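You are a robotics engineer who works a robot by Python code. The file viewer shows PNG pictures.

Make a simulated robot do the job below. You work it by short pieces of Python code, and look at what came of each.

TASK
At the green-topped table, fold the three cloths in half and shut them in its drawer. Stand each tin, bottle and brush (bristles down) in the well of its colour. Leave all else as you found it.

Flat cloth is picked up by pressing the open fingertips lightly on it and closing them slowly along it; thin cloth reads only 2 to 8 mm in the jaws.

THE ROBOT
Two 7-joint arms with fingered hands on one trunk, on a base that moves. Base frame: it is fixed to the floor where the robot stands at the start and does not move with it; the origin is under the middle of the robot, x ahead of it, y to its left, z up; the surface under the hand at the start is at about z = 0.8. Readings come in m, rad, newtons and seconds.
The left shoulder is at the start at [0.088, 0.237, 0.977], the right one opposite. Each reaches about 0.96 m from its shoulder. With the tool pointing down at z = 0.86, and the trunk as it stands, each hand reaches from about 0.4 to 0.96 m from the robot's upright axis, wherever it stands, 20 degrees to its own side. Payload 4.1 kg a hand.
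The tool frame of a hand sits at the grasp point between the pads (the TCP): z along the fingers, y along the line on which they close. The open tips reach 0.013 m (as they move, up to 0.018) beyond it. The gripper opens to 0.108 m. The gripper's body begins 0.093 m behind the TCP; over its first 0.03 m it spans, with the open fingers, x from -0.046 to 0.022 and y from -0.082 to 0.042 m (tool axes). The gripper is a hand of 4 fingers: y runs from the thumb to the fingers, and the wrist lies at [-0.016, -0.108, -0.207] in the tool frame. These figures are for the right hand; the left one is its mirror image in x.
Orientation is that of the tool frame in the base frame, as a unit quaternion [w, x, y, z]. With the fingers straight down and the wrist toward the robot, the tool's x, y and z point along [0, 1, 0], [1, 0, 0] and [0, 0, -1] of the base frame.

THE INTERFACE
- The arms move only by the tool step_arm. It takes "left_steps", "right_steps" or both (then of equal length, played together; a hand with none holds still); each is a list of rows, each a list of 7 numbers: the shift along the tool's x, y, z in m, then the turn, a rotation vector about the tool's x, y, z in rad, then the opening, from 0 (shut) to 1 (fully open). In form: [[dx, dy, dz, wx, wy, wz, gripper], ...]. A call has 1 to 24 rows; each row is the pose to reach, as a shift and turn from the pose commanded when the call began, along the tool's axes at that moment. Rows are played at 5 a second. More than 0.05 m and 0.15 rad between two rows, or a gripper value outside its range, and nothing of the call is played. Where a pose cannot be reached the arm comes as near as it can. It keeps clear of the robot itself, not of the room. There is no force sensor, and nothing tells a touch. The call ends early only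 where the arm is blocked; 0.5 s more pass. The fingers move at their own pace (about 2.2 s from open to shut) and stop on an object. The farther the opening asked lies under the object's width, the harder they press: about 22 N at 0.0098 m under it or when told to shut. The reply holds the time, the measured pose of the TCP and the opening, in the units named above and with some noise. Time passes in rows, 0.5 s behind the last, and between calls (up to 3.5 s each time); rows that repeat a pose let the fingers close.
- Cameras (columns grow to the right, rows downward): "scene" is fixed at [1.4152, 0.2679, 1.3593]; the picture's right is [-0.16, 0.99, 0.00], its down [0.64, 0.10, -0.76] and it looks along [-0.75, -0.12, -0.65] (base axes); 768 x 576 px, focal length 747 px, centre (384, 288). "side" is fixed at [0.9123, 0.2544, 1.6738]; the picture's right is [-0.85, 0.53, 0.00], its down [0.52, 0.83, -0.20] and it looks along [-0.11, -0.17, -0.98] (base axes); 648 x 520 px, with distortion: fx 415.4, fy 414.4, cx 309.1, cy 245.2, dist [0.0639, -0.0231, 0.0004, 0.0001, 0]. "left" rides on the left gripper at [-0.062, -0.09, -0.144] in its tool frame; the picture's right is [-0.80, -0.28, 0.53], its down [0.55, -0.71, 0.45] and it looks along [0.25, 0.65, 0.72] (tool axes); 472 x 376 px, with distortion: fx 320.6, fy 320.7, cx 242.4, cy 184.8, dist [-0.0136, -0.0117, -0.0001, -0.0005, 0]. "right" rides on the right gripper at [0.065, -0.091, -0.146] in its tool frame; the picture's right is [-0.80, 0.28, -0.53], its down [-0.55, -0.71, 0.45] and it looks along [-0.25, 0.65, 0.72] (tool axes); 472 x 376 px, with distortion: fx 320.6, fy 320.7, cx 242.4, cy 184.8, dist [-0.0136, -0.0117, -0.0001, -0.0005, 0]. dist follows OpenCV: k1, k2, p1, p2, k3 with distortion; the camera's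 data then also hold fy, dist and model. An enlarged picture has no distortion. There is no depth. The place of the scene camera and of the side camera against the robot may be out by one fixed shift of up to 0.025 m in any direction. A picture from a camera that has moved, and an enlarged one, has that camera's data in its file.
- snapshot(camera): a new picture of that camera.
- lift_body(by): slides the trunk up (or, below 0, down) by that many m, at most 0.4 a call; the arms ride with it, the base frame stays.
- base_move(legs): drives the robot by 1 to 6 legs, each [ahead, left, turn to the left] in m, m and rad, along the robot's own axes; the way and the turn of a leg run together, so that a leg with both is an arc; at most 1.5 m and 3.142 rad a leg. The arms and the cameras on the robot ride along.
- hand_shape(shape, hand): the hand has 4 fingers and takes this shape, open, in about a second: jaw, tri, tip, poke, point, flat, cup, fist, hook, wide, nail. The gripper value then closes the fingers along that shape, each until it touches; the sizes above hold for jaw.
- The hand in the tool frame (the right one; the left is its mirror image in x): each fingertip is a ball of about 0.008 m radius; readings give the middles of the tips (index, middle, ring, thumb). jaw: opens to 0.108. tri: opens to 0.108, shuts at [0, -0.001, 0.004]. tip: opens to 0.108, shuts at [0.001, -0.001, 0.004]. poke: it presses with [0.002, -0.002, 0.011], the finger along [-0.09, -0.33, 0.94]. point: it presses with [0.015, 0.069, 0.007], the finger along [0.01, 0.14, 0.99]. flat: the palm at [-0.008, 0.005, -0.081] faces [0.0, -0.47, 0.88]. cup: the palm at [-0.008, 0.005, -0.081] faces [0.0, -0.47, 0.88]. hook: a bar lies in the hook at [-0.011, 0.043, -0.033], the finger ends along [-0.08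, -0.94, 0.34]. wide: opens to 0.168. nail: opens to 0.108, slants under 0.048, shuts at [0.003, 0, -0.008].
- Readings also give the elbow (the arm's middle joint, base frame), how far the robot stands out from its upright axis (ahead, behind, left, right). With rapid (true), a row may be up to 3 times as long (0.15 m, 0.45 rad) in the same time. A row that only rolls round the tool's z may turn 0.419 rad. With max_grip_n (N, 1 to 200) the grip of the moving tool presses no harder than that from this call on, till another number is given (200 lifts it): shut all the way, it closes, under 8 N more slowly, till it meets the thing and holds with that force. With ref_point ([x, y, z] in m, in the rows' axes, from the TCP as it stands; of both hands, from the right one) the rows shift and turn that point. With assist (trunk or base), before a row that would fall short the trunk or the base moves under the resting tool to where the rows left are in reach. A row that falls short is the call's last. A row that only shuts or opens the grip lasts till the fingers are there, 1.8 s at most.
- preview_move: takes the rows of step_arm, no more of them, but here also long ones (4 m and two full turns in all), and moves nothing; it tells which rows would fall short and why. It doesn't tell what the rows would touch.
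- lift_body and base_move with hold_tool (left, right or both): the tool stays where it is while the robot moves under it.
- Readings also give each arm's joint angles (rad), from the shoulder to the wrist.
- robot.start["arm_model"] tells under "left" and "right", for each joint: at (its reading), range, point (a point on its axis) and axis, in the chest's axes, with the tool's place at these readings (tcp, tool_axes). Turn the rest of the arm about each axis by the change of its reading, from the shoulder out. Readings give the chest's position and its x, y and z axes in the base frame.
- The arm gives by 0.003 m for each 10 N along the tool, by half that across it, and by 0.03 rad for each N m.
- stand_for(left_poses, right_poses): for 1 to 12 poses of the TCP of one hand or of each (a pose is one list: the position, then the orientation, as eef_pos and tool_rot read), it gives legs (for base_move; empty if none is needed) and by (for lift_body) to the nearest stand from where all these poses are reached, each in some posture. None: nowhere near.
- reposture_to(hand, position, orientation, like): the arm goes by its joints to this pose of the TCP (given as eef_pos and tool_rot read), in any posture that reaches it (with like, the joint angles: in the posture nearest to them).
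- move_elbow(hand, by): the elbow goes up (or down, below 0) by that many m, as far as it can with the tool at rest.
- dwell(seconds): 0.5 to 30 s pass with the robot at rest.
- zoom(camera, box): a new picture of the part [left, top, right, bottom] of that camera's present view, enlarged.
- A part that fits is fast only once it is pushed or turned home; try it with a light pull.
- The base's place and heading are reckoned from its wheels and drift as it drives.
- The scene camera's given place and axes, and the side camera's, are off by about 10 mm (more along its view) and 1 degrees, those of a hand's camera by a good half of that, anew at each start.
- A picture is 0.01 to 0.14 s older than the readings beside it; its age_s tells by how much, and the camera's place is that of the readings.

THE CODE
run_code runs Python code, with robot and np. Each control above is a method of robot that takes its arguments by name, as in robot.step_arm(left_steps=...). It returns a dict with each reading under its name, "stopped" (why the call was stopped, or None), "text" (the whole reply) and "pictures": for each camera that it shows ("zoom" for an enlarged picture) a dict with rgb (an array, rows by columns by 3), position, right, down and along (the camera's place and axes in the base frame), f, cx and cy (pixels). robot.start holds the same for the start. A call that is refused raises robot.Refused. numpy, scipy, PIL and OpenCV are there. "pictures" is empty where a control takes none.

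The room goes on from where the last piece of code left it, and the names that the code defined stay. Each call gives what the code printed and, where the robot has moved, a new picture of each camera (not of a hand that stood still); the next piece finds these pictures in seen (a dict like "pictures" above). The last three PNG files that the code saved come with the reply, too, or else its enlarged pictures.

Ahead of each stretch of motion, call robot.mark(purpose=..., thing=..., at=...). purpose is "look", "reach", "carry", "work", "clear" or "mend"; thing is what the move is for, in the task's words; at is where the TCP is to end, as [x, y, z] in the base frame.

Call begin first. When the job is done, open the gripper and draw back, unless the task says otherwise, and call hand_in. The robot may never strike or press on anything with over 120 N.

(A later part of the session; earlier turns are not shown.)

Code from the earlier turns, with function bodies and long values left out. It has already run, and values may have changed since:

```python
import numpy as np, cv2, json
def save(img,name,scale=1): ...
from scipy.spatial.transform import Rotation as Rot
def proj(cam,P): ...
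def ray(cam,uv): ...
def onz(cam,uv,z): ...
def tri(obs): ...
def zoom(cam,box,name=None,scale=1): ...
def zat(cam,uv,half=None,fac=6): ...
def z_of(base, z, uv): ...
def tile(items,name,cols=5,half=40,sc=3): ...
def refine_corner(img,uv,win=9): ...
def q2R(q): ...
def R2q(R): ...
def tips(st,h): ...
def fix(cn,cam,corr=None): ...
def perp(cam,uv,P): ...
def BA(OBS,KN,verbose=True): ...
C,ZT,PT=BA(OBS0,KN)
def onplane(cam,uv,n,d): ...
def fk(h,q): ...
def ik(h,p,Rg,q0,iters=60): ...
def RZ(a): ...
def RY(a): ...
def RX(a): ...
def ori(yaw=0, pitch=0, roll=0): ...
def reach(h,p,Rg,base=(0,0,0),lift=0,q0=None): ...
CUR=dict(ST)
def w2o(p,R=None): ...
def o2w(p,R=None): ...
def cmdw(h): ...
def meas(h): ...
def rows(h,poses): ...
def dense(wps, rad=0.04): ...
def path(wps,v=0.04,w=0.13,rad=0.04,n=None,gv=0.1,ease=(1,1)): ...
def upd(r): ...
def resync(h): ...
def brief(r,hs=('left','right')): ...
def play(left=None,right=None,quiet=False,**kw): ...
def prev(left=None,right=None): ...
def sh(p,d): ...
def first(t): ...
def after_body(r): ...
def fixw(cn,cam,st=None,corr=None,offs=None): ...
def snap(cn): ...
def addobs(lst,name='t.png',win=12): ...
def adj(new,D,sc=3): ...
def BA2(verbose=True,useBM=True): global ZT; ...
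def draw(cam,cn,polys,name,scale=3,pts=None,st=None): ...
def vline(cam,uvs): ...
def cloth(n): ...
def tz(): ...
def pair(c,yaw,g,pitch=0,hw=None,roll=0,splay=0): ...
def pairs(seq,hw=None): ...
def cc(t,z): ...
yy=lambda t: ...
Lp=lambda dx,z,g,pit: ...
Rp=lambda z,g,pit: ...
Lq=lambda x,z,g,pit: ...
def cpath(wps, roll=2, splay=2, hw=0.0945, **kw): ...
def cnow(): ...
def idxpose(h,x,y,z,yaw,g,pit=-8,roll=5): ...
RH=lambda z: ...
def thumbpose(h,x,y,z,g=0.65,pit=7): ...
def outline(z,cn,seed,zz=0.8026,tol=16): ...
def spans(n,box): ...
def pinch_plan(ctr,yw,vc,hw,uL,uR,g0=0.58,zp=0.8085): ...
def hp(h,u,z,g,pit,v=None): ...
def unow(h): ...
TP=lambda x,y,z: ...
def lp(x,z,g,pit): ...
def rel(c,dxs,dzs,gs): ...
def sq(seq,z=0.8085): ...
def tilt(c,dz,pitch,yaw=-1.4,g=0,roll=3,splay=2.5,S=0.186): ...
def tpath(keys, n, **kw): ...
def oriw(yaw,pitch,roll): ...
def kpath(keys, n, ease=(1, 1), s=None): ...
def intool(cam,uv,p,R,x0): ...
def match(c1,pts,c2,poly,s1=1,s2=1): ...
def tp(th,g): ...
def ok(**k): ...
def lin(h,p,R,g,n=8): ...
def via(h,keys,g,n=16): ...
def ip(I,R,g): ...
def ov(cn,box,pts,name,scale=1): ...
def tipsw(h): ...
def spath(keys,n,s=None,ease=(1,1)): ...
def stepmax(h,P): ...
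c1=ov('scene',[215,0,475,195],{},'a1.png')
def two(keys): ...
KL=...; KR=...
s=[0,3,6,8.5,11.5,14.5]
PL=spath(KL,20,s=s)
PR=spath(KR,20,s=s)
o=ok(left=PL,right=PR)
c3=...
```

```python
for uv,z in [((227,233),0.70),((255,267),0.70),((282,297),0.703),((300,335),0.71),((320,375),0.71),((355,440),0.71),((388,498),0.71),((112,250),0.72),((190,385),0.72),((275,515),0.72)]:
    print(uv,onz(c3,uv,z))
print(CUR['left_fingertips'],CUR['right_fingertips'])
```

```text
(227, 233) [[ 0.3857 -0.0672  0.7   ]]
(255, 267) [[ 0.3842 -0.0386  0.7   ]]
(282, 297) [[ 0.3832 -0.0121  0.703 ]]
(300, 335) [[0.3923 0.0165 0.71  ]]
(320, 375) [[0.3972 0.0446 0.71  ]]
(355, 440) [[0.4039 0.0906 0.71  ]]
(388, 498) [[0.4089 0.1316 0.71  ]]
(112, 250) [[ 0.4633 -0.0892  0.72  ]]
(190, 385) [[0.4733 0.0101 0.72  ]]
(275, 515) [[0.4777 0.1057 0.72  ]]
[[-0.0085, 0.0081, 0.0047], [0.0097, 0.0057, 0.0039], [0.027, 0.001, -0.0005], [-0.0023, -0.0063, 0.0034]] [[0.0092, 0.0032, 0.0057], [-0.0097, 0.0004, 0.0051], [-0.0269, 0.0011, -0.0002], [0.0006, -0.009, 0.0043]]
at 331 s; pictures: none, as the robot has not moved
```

```python
KL=[cmdw('left'),((0.485,0.152,0.815),oriw(-3,6,-23),0),((0.455,0.152,0.775),oriw(-5,10,-22),0),((0.446,0.152,0.736),oriw(-6,12,-21),0)]
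KR=[cmdw('right'),((0.465,-0.053,0.818),oriw(-3,5,23),0),((0.424,-0.052,0.772),oriw(-5,7,22),0),((0.414,-0.052,0.729),oriw(-6,8,21),0)]
PL=spath(KL,14);PR=spath(KR,14)
o=ok(left=PL,right=PR);print(o,stepmax('right',PR))
if o=='OK':
    robot.mark(purpose='work',thing='orange cloth',at=[0.446,0.152,0.736])
    r=play(left=PL,right=PR)
    c3=ov('side',[365,55,525,183],{},'a3.png')
```

```text
OK (np.float64(0.016), 0.014)
t 338.2 stopped None base [-0.096, 0.1903, 0.004] chest z 1.1384
  left [0.445  0.1533 0.7355] err [-0.001   0.0013 -0.0005] rot err [-0.001 -0.004 -0.003] w 0.0 elbow [0.344, 0.558, 1.046] q [1.222, 0.613, -1.977, 2.019, -0.122, -1.143, 2.41]
  right [ 0.412  -0.0508  0.7284] err [-0.002   0.0012 -0.0006] rot err [ 0.004  0.001 -0.005] w 0.0 elbow [0.076, -0.387, 0.985] q [0.234, 1.169, -0.641, 2.149, -2.714, 0.784, -1.794]
at 338 s; pictures: scene, right, left, side, a3.png
```

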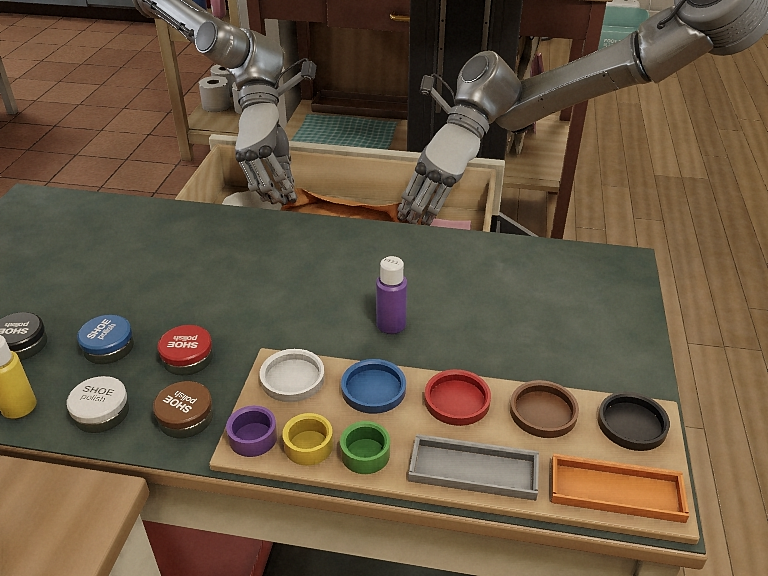

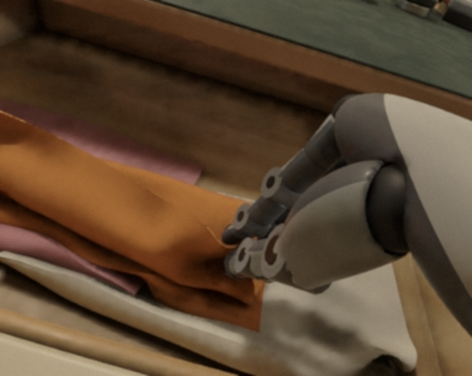

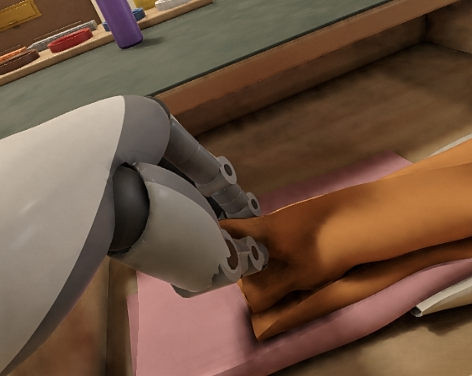

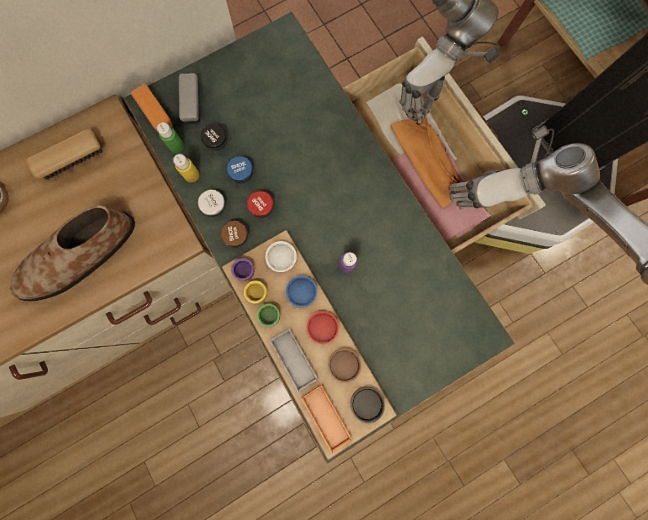

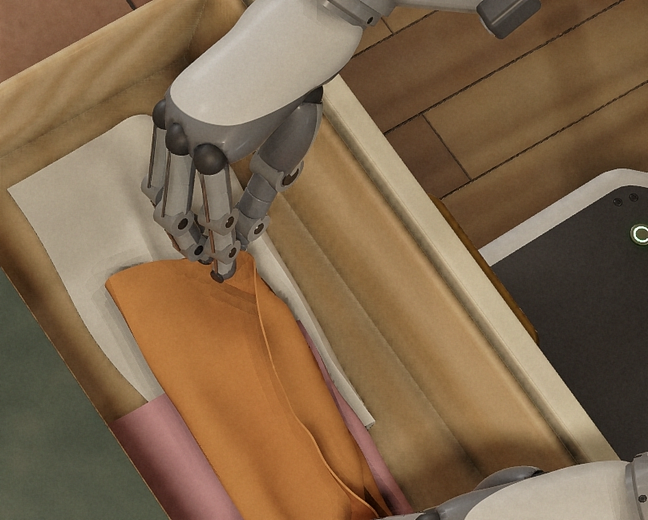

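```python
c1=ov('scene',[270,140,430,260],{},'a1.png')
c2=ov('left',[200,140,472,376],{},'a2.png',1.5)
c4=ov('right',[0,100,320,376],{},'a4.png',1.5)
```

```text
at 341 s; pictures: a1.png, a2.png, a4.png
```

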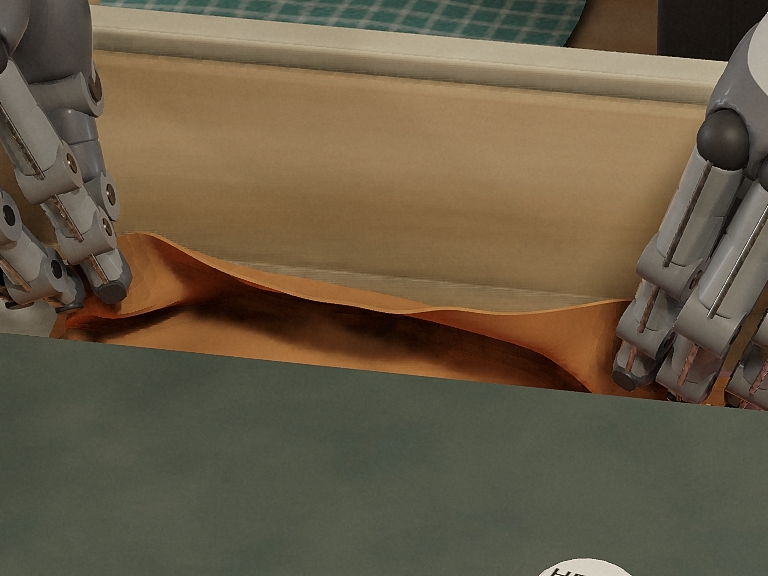

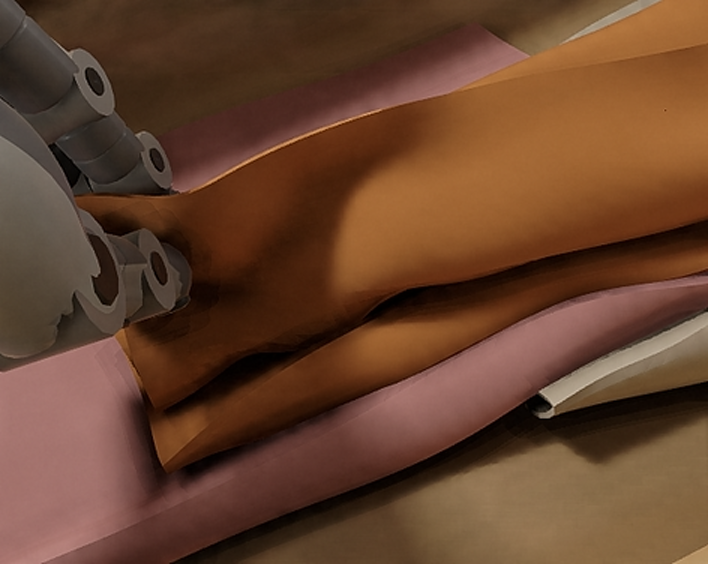

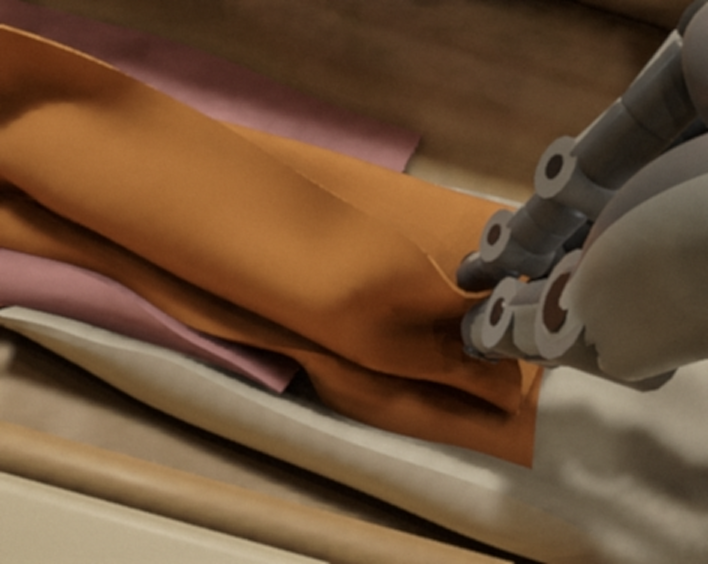

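```python
c3=ov('side',[375,105,505,215],{},'a3.png',1.3)
```

```text
at 341 s; pictures: a3.png
```

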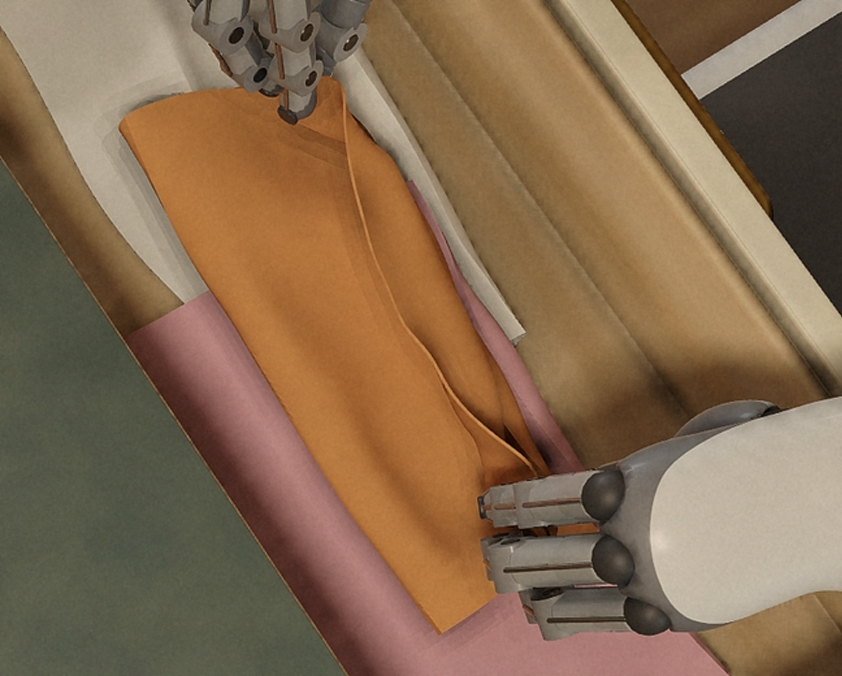

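```python
for nm,uv,z in [('fold R',(120,125),0.71),('fold R2',(150,185),0.71),('fold',(215,295),0.712),('fold',(300,440),0.715),('fold L',(441,633),0.712),('hem',(390,152),0.703),('hem',(450,272),0.712),('hem',(520,410),0.712),('side R',(200,90),0.71),('side L',(510,593),0.712)]:
    print(nm,onz(c3,np.array(uv)/1.3,z))
for nm,c,uv,z in [('hemL',c2,(167,472),0.708),('curlL',c2,(160,410),0.716),('hemR',c4,(532,466),0.70),('curlR',c4,(515,413),0.708)]:
    print(nm,onz(c,np.array(uv)/1.5,z))
```

```text
fold R [[ 0.4746 -0.0761  0.71  ]]
fold R2 [[ 0.4792 -0.0474  0.71  ]]
fold [[0.4849 0.0072 0.712 ]]
fold [[0.4926 0.0772 0.715 ]]
fold L [[0.4902 0.1725 0.712 ]]
hem [[ 0.3833 -0.0088  0.703 ]]
hem [[0.398  0.0497 0.712 ]]
hem [[0.4089 0.1132 0.712 ]]
side R [[ 0.4377 -0.0715  0.71  ]]
side L [[0.4574 0.1735 0.712 ]]
hemL [[0.4046 0.169  0.708 ]]
curlL [[0.4145 0.1647 0.716 ]]
hemR [[ 0.3791 -0.0693  0.7   ]]
curlR [[ 0.3889 -0.0609  0.708 ]]
at 341 s; pictures: none, as the robot has not moved
```

```python
RK=[(0.442,0.792,6),(0.486,0.836,6),(0.511,0.818,8),(0.513,0.803,10)]
LK=[(0.468,0.792,8),(0.508,0.833,8),(0.529,0.817,10),(0.531,0.803,12)]
KL=[cmdw('left')]+[((x,0.152,z),oriw(-5,pt,-22),0) for x,z,pt in LK]
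KR=[cmdw('right')]+[((x,-0.054,z),oriw(-5,pt,22),0) for x,z,pt in RK]
s=[0,4,7.5,10.5,12]
PL=spath(KL,16,s=s);PR=spath(KR,16,s=s)
o=ok(left=PL,right=PR);print(o,stepmax('right',PR))
if o=='OK':
    robot.mark(purpose='mend',thing='orange cloth',at=[0.531,0.152,0.803])
    r=play(left=PL,right=PR)
    c3=ov('side',[365,85,505,215],{},'a3.png',1.2)
```

```text
OK (np.float64(0.018), 0.016)
t 345.5 stopped None base [-0.096, 0.1903, 0.004] chest z 1.1386
  left [0.5312 0.1528 0.8034] err [0.0002 0.0008 0.0004] rot err [ 0.002 -0.003 -0.001] w 0.0 elbow [0.356, 0.562, 1.111] q [1.374, 0.675, -1.895, 1.939, 0.07, -0.955, 2.351]
  right [ 0.5118 -0.0537  0.8029] err [-0.0012  0.0003 -0.0001] rot err [ 0.006 -0.    -0.002] w 0.0 elbow [0.143, -0.379, 1.021] q [0.504, 1.185, -0.674, 1.957, -2.421, 0.744, -1.965]
at 346 s; pictures: scene, right, left, side, a3.png
```

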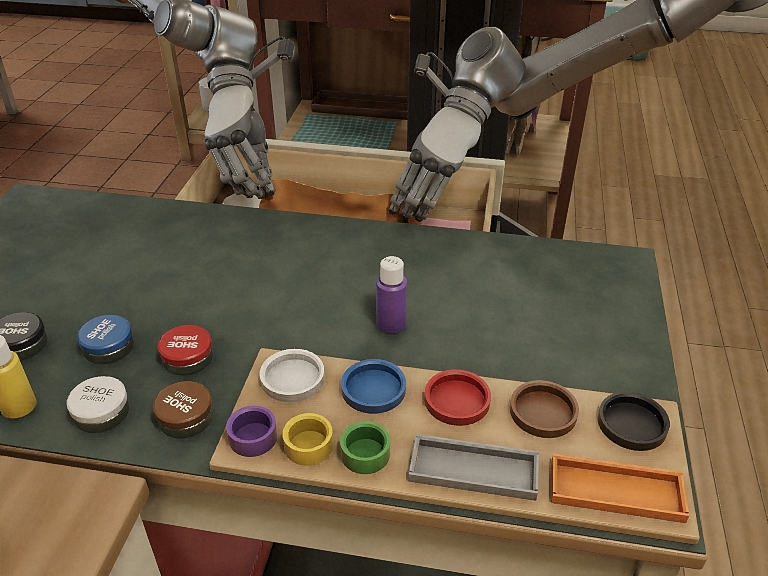

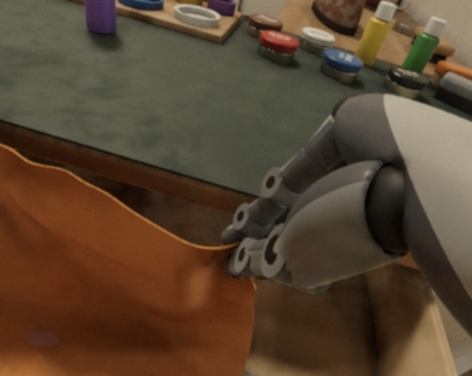

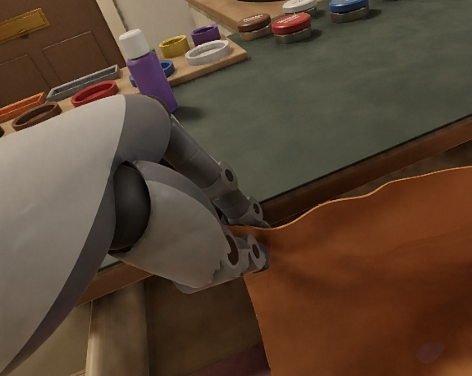

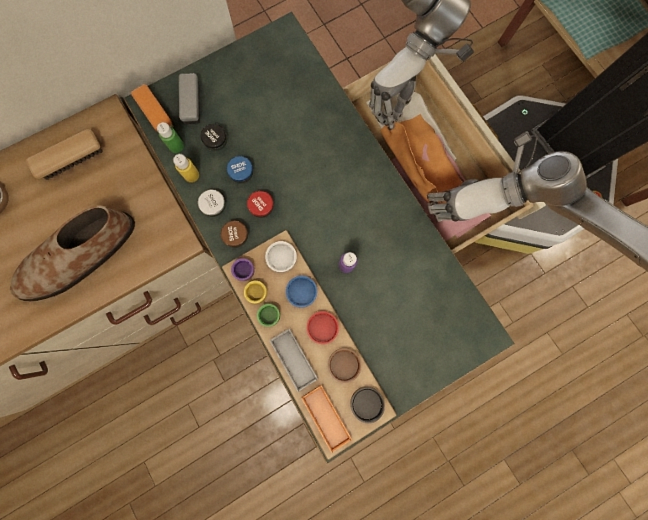

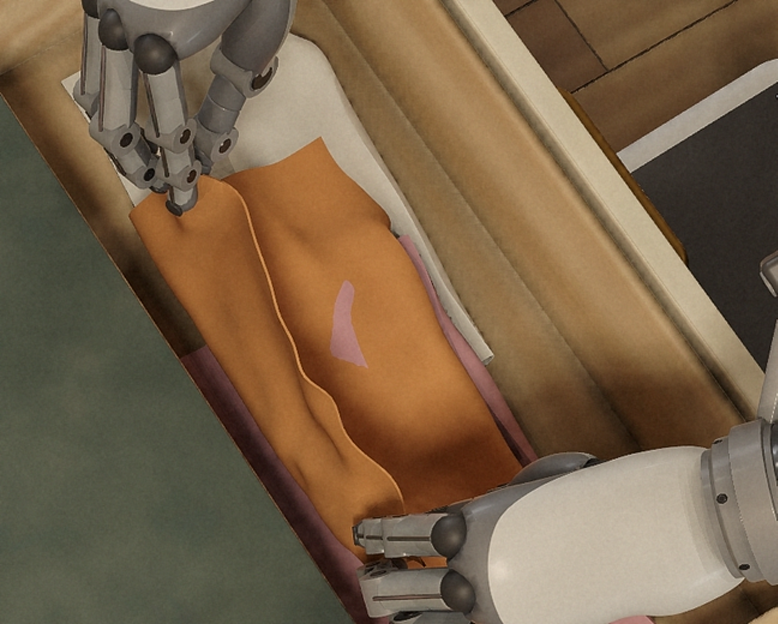

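```python
for nm,uv,z in [('fold R',(131,216),0.71),('fold',(200,335),0.712),('fold',(290,475),0.715),('fold',(355,555),0.715),('hem',(321,137),0.70),('hem',(390,222),0.703),('hem',(440,330),0.712),('hem',(520,465),0.712)]:
    print(nm,onz(c3,np.array(uv)/1.2,z))
```

```text
fold R [[ 0.5027 -0.078   0.71  ]]
fold [[ 0.5105 -0.0028  0.712 ]]
fold [[0.5158 0.0854 0.715 ]]
fold [[0.5122 0.1379 0.715 ]]
hem [[ 0.3865 -0.0653  0.7   ]]
hem [[ 0.3853 -0.0045  0.703 ]]
hem [[0.4032 0.0611 0.712 ]]
hem [[0.4116 0.143  0.712 ]]
at 346 s; pictures: none, as the robot has not moved
```

```python
RK=[(0.475,0.803,13),(0.44,0.785,14),(0.416,0.756,13),(0.409,0.729,11)]
LK=[(0.499,0.803,16),(0.467,0.787,18),(0.446,0.761,18),(0.439,0.735,17)]
KL=[cmdw('left')]+[((x,0.153,z),oriw(-6,pt,-21),0) for x,z,pt in LK]
KR=[cmdw('right')]+[((x,-0.053,z),oriw(-6,pt,21),0) for x,z,pt in RK]
PL=spath(KL,14);PR=spath(KR,14)
o=ok(left=PL,right=PR);print(o,stepmax('right',PR))
if o=='OK':
    robot.mark(purpose='work',thing='orange cloth',at=[0.439,0.153,0.735])
    r=play(left=PL,right=PR)
    c1=ov('scene',[270,140,430,260],{},'a1.png')
    c3=ov('side',[375,105,505,215],{},'a3.png',1.3)
```

```text
OK (np.float64(0.014), 0.018)
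t 350.9 stopped None base [-0.096, 0.1903, 0.004] chest z 1.139
  left [0.4395 0.1544 0.7351] err [0.0005 0.0014 0.0001] rot err [ 0.003 -0.007 -0.003] w 0.0 elbow [0.34, 0.556, 1.032] q [1.189, 0.595, -1.998, 2.016, -0.229, -1.225, 2.416]
  right [ 0.4074 -0.0526  0.729 ] err [-0.0016  0.0004 -0.    ] rot err [-0.001 -0.005 -0.001] w 0.0 elbow [0.0609, -0.387, 0.978] q [0.173, 1.161, -0.604, 2.178, -2.806, 0.764, -1.773]
at 351 s; pictures: scene, right, left, side, a1.png, a3.png
```

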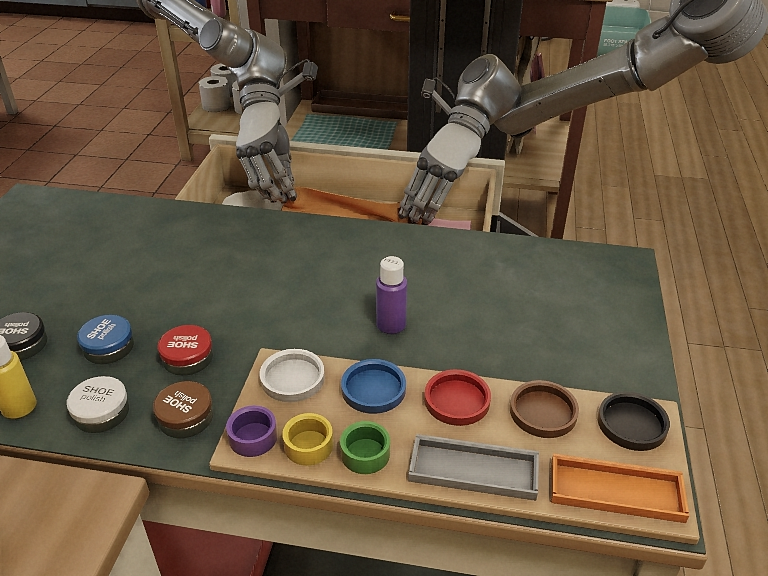

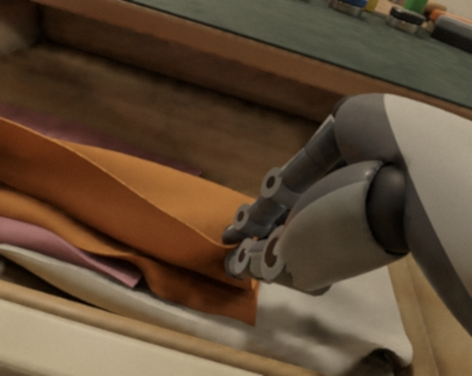

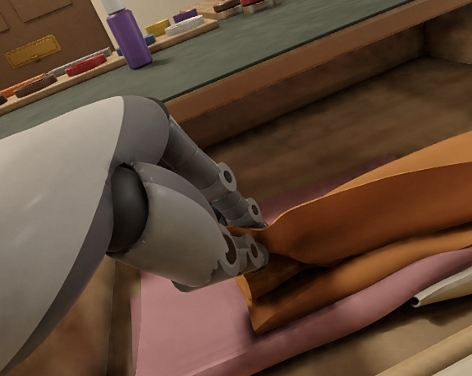

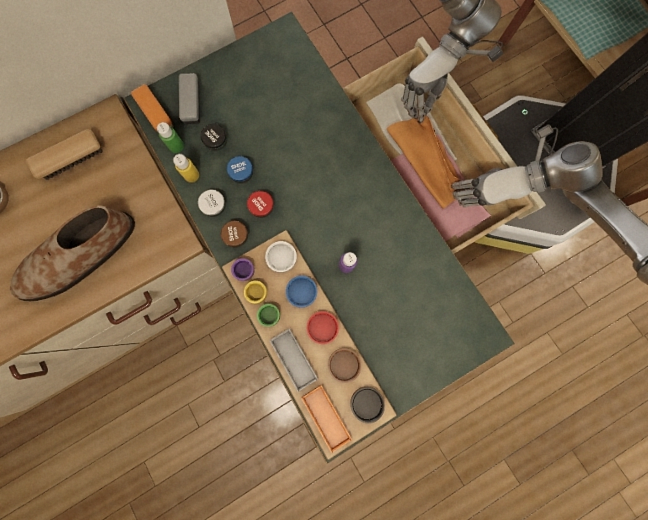

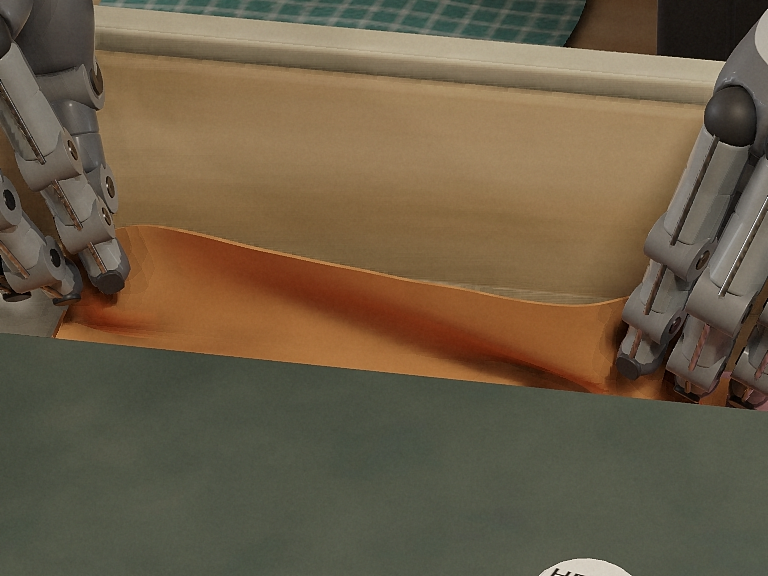

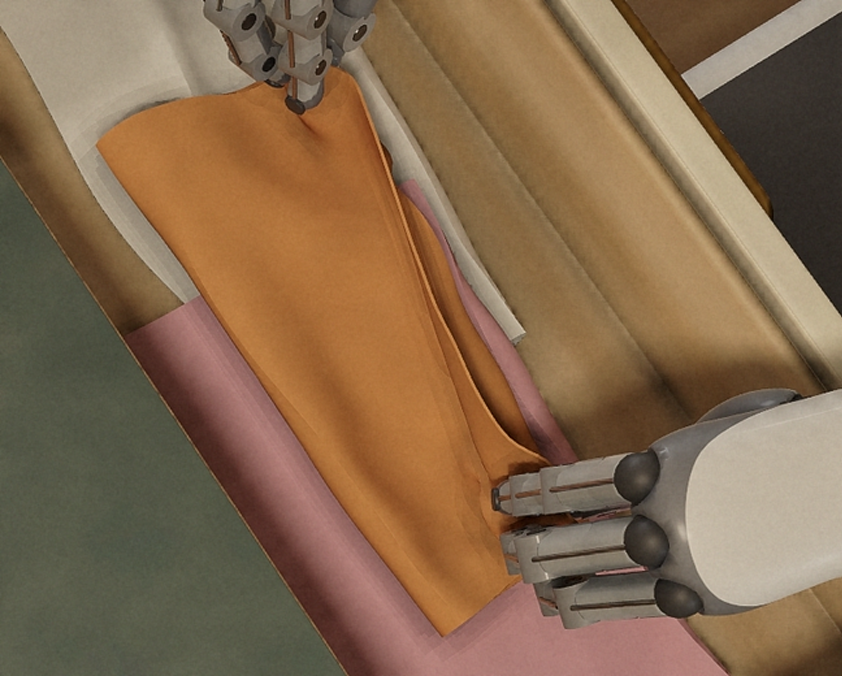

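```python
pl,Rl_,_=cmdw('left');pr,Rr_,_=cmdw('right')
KL=[cmdw('left'),(pl+[0,0,0.001],Rl_,0.16),(pl+[-0.008,0.002,0.014],Rl_,0.27),(pl+[-0.018,0.012,0.045],Rl_,0.3),(pl+[-0.03,0.05,0.12],oriw(-6,15,-21),0.3)]
KR=[cmdw('right'),(pr+[0,0,0.001],Rr_,0.16),(pr+[-0.005,-0.002,0.014],Rr_,0.27),(pr+[-0.012,-0.012,0.045],Rr_,0.3),(pr+[-0.02,-0.05,0.12],oriw(-6,11,21),0.3)]
s=[0,3,5.5,8,12]
PL=spath(KL,13,s=s,ease=(0,1));PR=spath(KR,13,s=s,ease=(0,1))
o=ok(left=PL,right=PR);print(o,stepmax('right',PR))
if o=='OK':
    robot.mark(purpose='clear',thing='orange cloth',at=[float(x) for x in KL[-1][0]])
    r=play(left=PL,right=PR)
    c1=ov('scene',[270,140,430,260],{},'a1.png')
    c3=ov('side',[375,105,505,215],{},'a3.png',1.3)
```

```text
OK (np.float64(0.022), 0.0)
t 355.7 stopped None base [-0.096, 0.1903, 0.004] chest z 1.1383
  left [0.408  0.2044 0.8546] err [-0.001   0.0014 -0.0004] rot err [-0.004 -0.008 -0.004] w 0.0317 elbow [0.33, 0.619, 1.12] q [1.344, 0.836, -1.955, 2.405, -0.087, -1.304, 2.34]
  right [ 0.3873 -0.1023  0.8489] err [-0.0017  0.0007 -0.0001] rot err [-0.001 -0.005 -0.001] w 0.0326 elbow [0.041, -0.426, 1.12] q [0.166, 1.541, -0.436, 2.339, -2.517, 0.695, -1.684]
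at 356 s; pictures: scene, right, left, side, a1.png, a3.png
```

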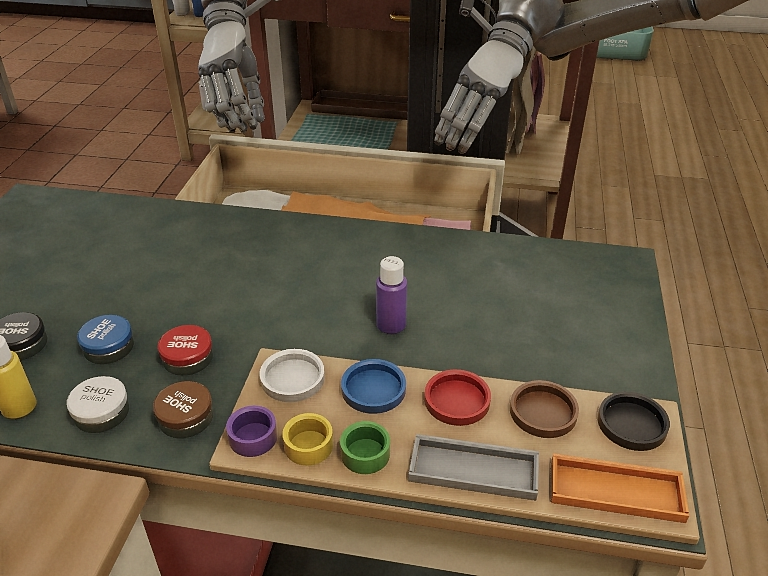

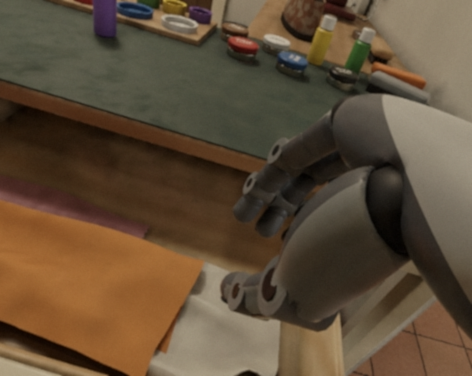

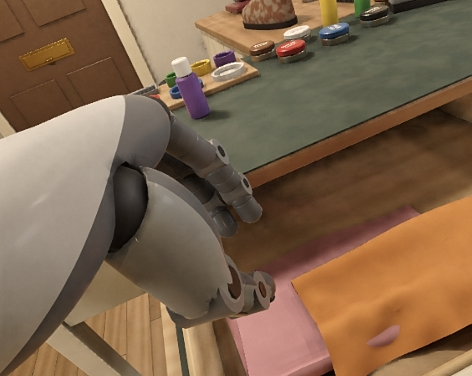

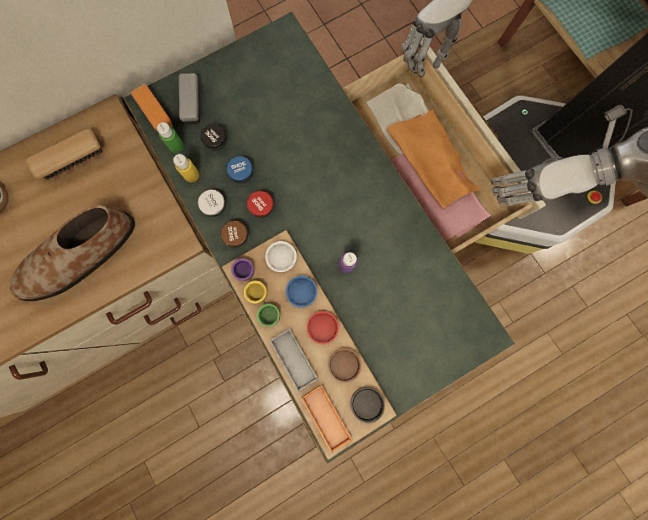

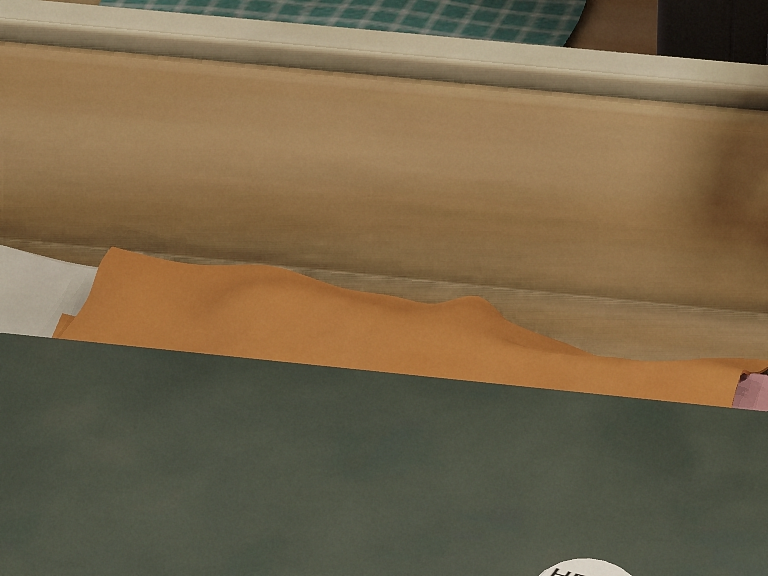

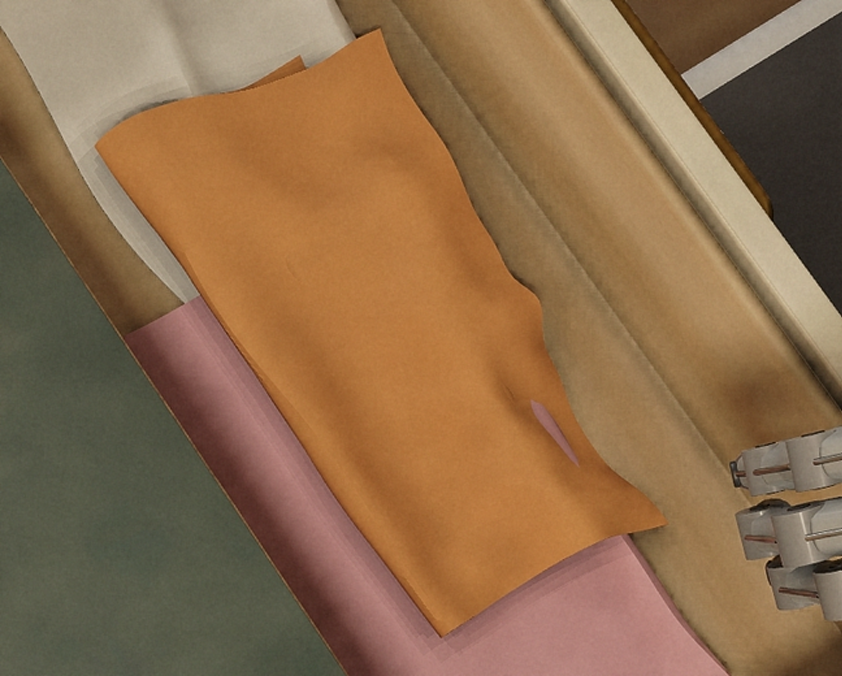

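```python
for nm,uv,z in [('top R',(381,28),0.705),('hem R',(301,56),0.70),('fold R',(95,146),0.71),('fold L',(442,637),0.712),('top L',(666,525),0.70),('pink fold',(625,535),0.705)]:
    print(nm,onz(c3,np.array(uv)/1.3,z))
print(tri([(c3,(381/1.3,28/1.3)),(c1,(111,247))]),tri([(c3,(301/1.3,56/1.3)),(c1,(62,314))]))
c2=ov('left',[230,190,472,376],{},'a2.png',1.5)
c4=ov('right',[0,190,240,376],{},'a4.png',1.5)
```

```text
top R [[ 0.355  -0.0562  0.705 ]]
hem R [[ 0.3881 -0.0651  0.7   ]]
fold R [[ 0.4887 -0.0738  0.71  ]]
fold L [[0.4909 0.174  0.712 ]]
top L [[0.3816 0.1827 0.7   ]]
pink fold [[0.4007 0.1777 0.705 ]]
(array([ 0.3518, -0.0582,  0.6993]), [0.00025643403835572164, 0.00025643403835561067]) (array([ 0.3825, -0.0688,  0.6894]), [0.0003639714274591485, 0.00036397142745919514])
at 356 s; pictures: a2.png, a4.png
```

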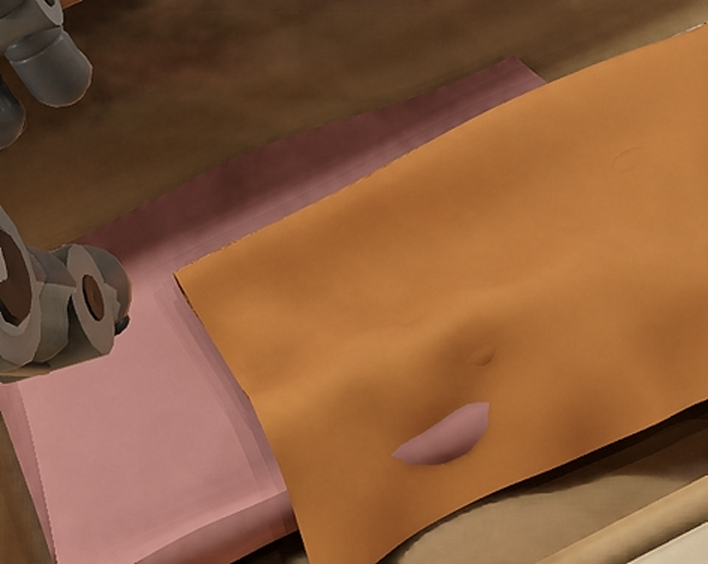

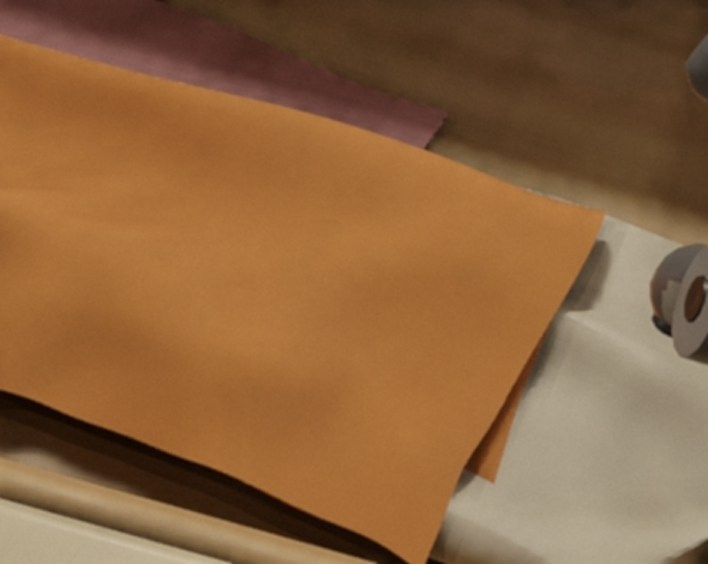

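```python
print('fold L',tri([(c3,(442/1.3,637/1.3)),(c2,(175/1.5,274/1.5))]))
print('fold R',tri([(c3,(95/1.3,146/1.3)),(c4,(603/1.5,213/1.5))]))
print('hem R',tri([(c3,(301/1.3,56/1.3)),(c4,(494/1.5,482/1.5))]))
print('pink poke',tri([(c3,(579/1.3,467/1.3)),(c2,(392/1.5,456/1.5))]),tri([(c3,(535/1.3,400/1.3)),(c2,(489/1.5,403/1.5))]))
print('left side edge');match(c2,[(190,302),(215,345),(250,398),(270,455),(290,515),(303,555)],c3,[(442,637),(480,608),(530,575),(580,551),(625,535),(666,525)],1.5,1.3)
z1=ov('left',[270,255,370,335],{},'a2.png',1.6)
z3=ov('side',[425,170,490,222],{},'a3.png',1.2)
```

```text
fold L (array([0.4857, 0.1722, 0.7003]), [0.000934836961096932, 0.0009348369610969518])
fold R (array([ 0.4836, -0.0783,  0.6981]), [0.0005845821174161387, 0.0005845821174161704])
hem R (array([ 0.3833, -0.0691,  0.6904]), [0.001090241787964099, 0.0010902417879640996])
pink poke (array([0.3959, 0.1434, 0.6985]), [0.000623755813945304, 0.0006237558139452358]) (array([0.3952, 0.1105, 0.7012]), [0.0009924433516323614, 0.0009924433516323378])
left side edge
(190, 302) [0.4362 0.1789 0.7525] 0.0
(215, 345) [0.4316 0.1765 0.7342] 0.0
(250, 398) [0.4359 0.1697 0.6903] 0.0005
(270, 455) [0.4409 0.1669 0.6393] 0.0
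(290, 515) [0.3946 0.1782 0.6985] 0.0
(303, 555) [0.3854 0.1801 0.6943] 0.0
at 356 s; pictures: a2.png, a3.png
```

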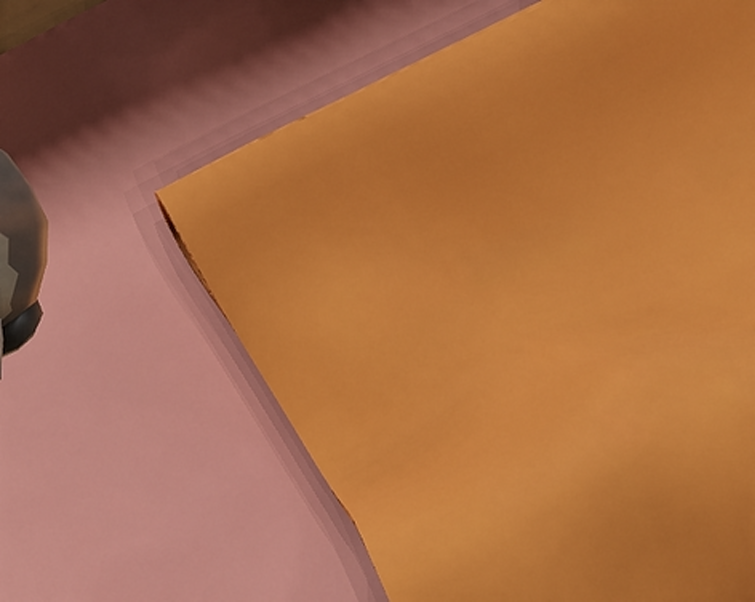

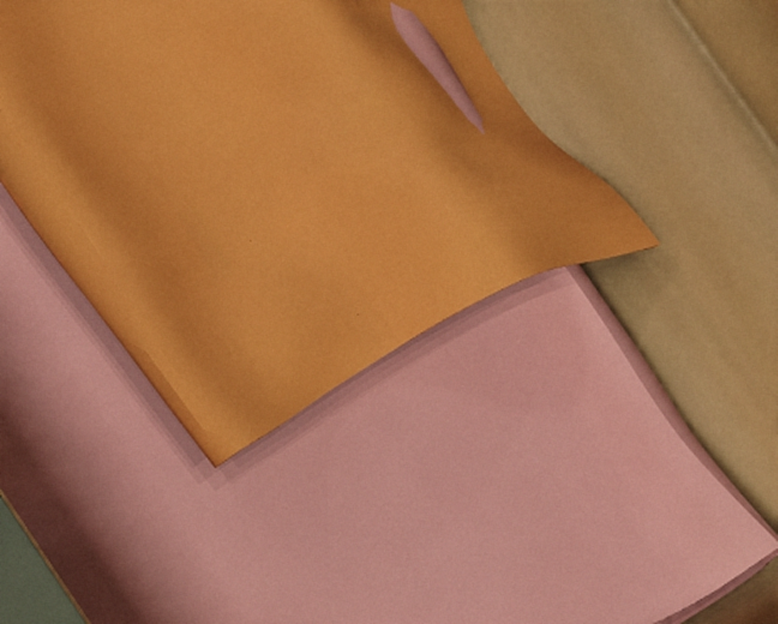

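```python
print(CUR['stands out'],CUR['chest position'],CUR['trunk travel left (down, up)'])
cl=fixw('left',snap('left'));pl,Rl_=meas('left')
CAMT={}
def camtool(h):
    c=fixw(h,snap(h));p,R=meas(h)
    o=dict(c);o['position']=(c['position']-p)@R
    for k in('right','down','along'):o[k]=c[k]@R
    CAMT[h]=o
def camat(h,p,R):
    c=CAMT[h];o=dict(c);o['position']=np.array(p)+R@c['position']
    for k in('right','down','along'):o[k]=R@c[k]
    return o
camtool('left');camtool('right')
res=[]
tg=np.array([[0.486,0.172,0.70],[0.40,0.172,0.70]])
for yaw in range(-60,31,10):
  for pt in range(0,71,10):
    for rl in range(-80,1,10):
        R=ori(yaw,pt,rl)
        for cx in (0.34,0.38,0.42):
            C=np.array([cx,0.41,0.875]);p=C-R@CAMT['left']['position']
            if p[2]<0.81 or (p[0]>0.50 and p[2]<0.86):continue
            uv=proj(camat('left',p,R),tg)
            if (uv[:,0]>300).all() and (uv[:,0]<455).all() and (uv[:,1]>30).all() and (uv[:,1]<360).all():
                res.append((round(float(np.degrees(Rot.from_matrix(R@Rl_.T).magnitude())),1),yaw,pt,rl,p.round(3),uv.round()))
res.sort(key=lambda t:t[0])
for x in res[:10]:print(x)
```

```text
[0.56, 0.29, 0.5, 0.69] [-0.0862, 0.1906, 1.1383] [-0.645, 0.295]
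(55.1, -60, 40, -10, array([0.46 , 0.274, 0.811]), array([[329., 289.],
       [427., 278.]]))
at 356 s; pictures: none, as the robot has not moved
```

```python
res=[]
for yaw in range(-80,31,10):
  for pt in range(0,71,10):
    for rl in range(-60,21,10):
        R=ori(yaw,pt,rl)
        for cx in (0.32,0.36,0.40,0.44):
          for cy,cz in ((0.41,0.875),(0.46,0.905),(0.52,0.95)):
            C=np.array([cx,cy,cz]);p=C-R@CAMT['left']['position']
            if p[2]<0.81 or (p[0]>0.50 and p[2]<0.86):continue
            uv=proj(camat('left',p,R),tg)
            if (uv[:,0]>295).all() and (uv[:,0]<460).all() and (uv[:,1]>30).all() and (uv[:,1]<365).all():
                res.append((round(float(np.degrees(Rot.from_matrix(R@Rl_.T).magnitude())),1),yaw,pt,rl,cx,cy,p.round(3).tolist(),uv.round().tolist()))
res.sort(key=lambda t:t[0])
for x in res[:12]:print(x)
for yw,pt,rl in ((0,30,0),(0,45,0),(20,45,0),(0,30,20),(-1.4,20,20)):
    R=ori(yw,pt,rl)
    P=path([cmdw('right'),(np.array([0.27,-0.06,0.84]),R,0),(np.array([0.24,0.03,0.725]),R,0)],n=14)
    P2=path([P[-1],(np.array([0.52,0.03,0.725]),R,0)],n=8)
    print(yw,pt,rl,ok(right=P+P2))
```

```text
(28.1, -20, 20, -40, 0.32, 0.52, [0.438, 0.423, 0.832], [[372.0, 238.0], [438.0, 275.0]])
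(28.9, -30, 20, -30, 0.32, 0.52, [0.435, 0.428, 0.826], [[367.0, 201.0], [437.0, 223.0]])
(31.8, -10, 10, -50, 0.32, 0.52, [0.424, 0.423, 0.82], [[361.0, 240.0], [414.0, 290.0]])
(31.8, -10, 10, -50, 0.36, 0.52, [0.464, 0.423, 0.82], [[384.0, 261.0], [444.0, 319.0]])
(32.0, -20, 30, -40, 0.32, 0.46, [0.455, 0.357, 0.814], [[364.0, 275.0], [448.0, 315.0]])
(32.0, -10, 20, -50, 0.32, 0.52, [0.444, 0.419, 0.843], [[371.0, 285.0], [434.0, 337.0]])
(34.0, -40, 20, -20, 0.32, 0.52, [0.437, 0.431, 0.825], [[360.0, 173.0], [431.0, 181.0]])
(35.8, -30, 20, -40, 0.32, 0.52, [0.419, 0.404, 0.832], [[320.0, 227.0], [382.0, 254.0]])
(35.8, -30, 20, -40, 0.36, 0.52, [0.459, 0.404, 0.832], [[347.0, 239.0], [416.0, 270.0]])
(35.8, -30, 20, -40, 0.4, 0.52, [0.499, 0.404, 0.832], [[377.0, 252.0], [454.0, 287.0]])
(36.3, -20, 10, -50, 0.32, 0.52, [0.406, 0.406, 0.82], [[315.0, 216.0], [367.0, 257.0]])
(36.3, -20, 10, -50, 0.36, 0.52, [0.446, 0.406, 0.82], [[338.0, 234.0], [395.0, 280.0]])
0 30 0 right hand would fall short: row 4, 5, 6, 7, 8, 9, 10, 11, 12, 13, 14, 15, 16, 17, 18, 19, 20, 21, 22 (row 4: joint 4 at its end (1 is at the shoulder
0 45 0 right hand would fall short: row 5, 6, 7, 8, 9, 10, 11, 12, 13, 14, 15, 16, 17, 18, 19, 20, 21, 22 (row 5: joint 4, 7 at its end (1 is at the shoulder
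20 45 0 right hand would fall short: row 12, 13, 14, 15, 16, 17 (row 12: joint 5, 7 at its end (1 is at the shoulder); short by 0.01 m and 0.0 rad; another po
0 30 20 OK
-1.4 20 20 right hand would fall short: row 6, 7, 8, 9 (row 6: joint 4, 7 at its end (1 is at the shoulder); short by 0.006 m and 0.017 rad; another posture of t
at 356 s; pictures: scene, side
```

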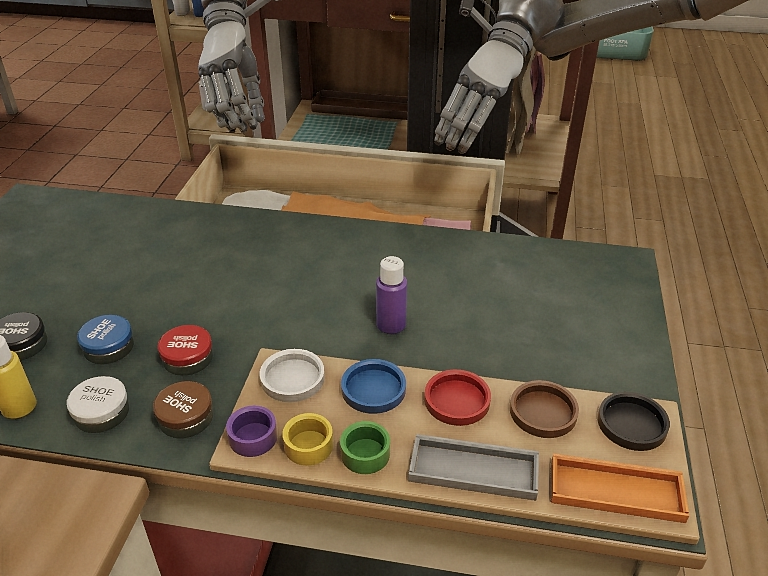

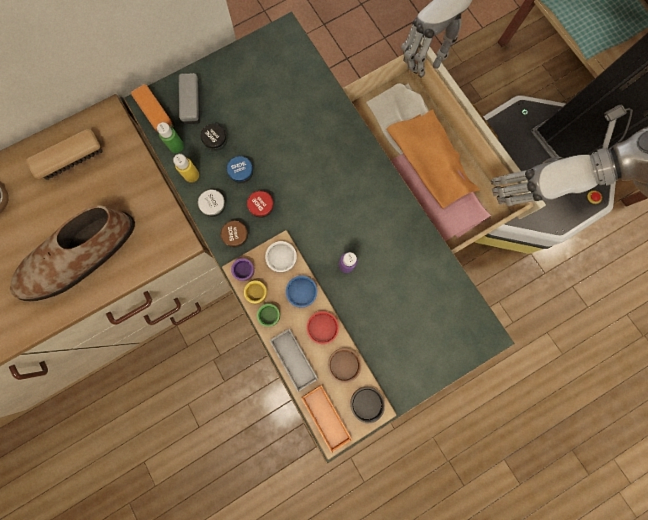

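```python
PL=spath([cmdw('left'),((0.44,0.41,0.845),ori(-30,20,-40),0.3)],9)
o=ok(left=PL);print(o,stepmax('left',PL))
if o=='OK':
    robot.mark(purpose='look',thing='orange cloth',at=[0.44,0.41,0.845])
    r=play(left=PL)
    c=fixw('left',snap('left'));uv=proj(c,[[0.486,0.172,0.70],[0.44,0.172,0.70],[0.40,0.175,0.70]]);print(uv)
    u=uv[1]
    z1=ov('left',[u[0]-60,u[1]-48,min(472,u[0]+60),u[1]+48],{},'a2.png',2)
```

```text
OK (np.float64(0.028), 0.085)
t 358.6 stopped None base [-0.096, 0.1903, 0.004] chest z 1.1386
  left [0.4403 0.4118 0.8446] err [ 0.0003  0.0018 -0.0004] rot err [-0.001 -0.001  0.   ] w 0.0317 elbow [0.089, 0.778, 1.011] q [0.356, 1.223, -0.805, 1.784, -0.574, 0.497, 2.238]
[[334.3387 238.4092]
 [366.5509 253.1713]
 [397.1792 268.8167]]
at 359 s; pictures: scene, left, side, a2.png
```

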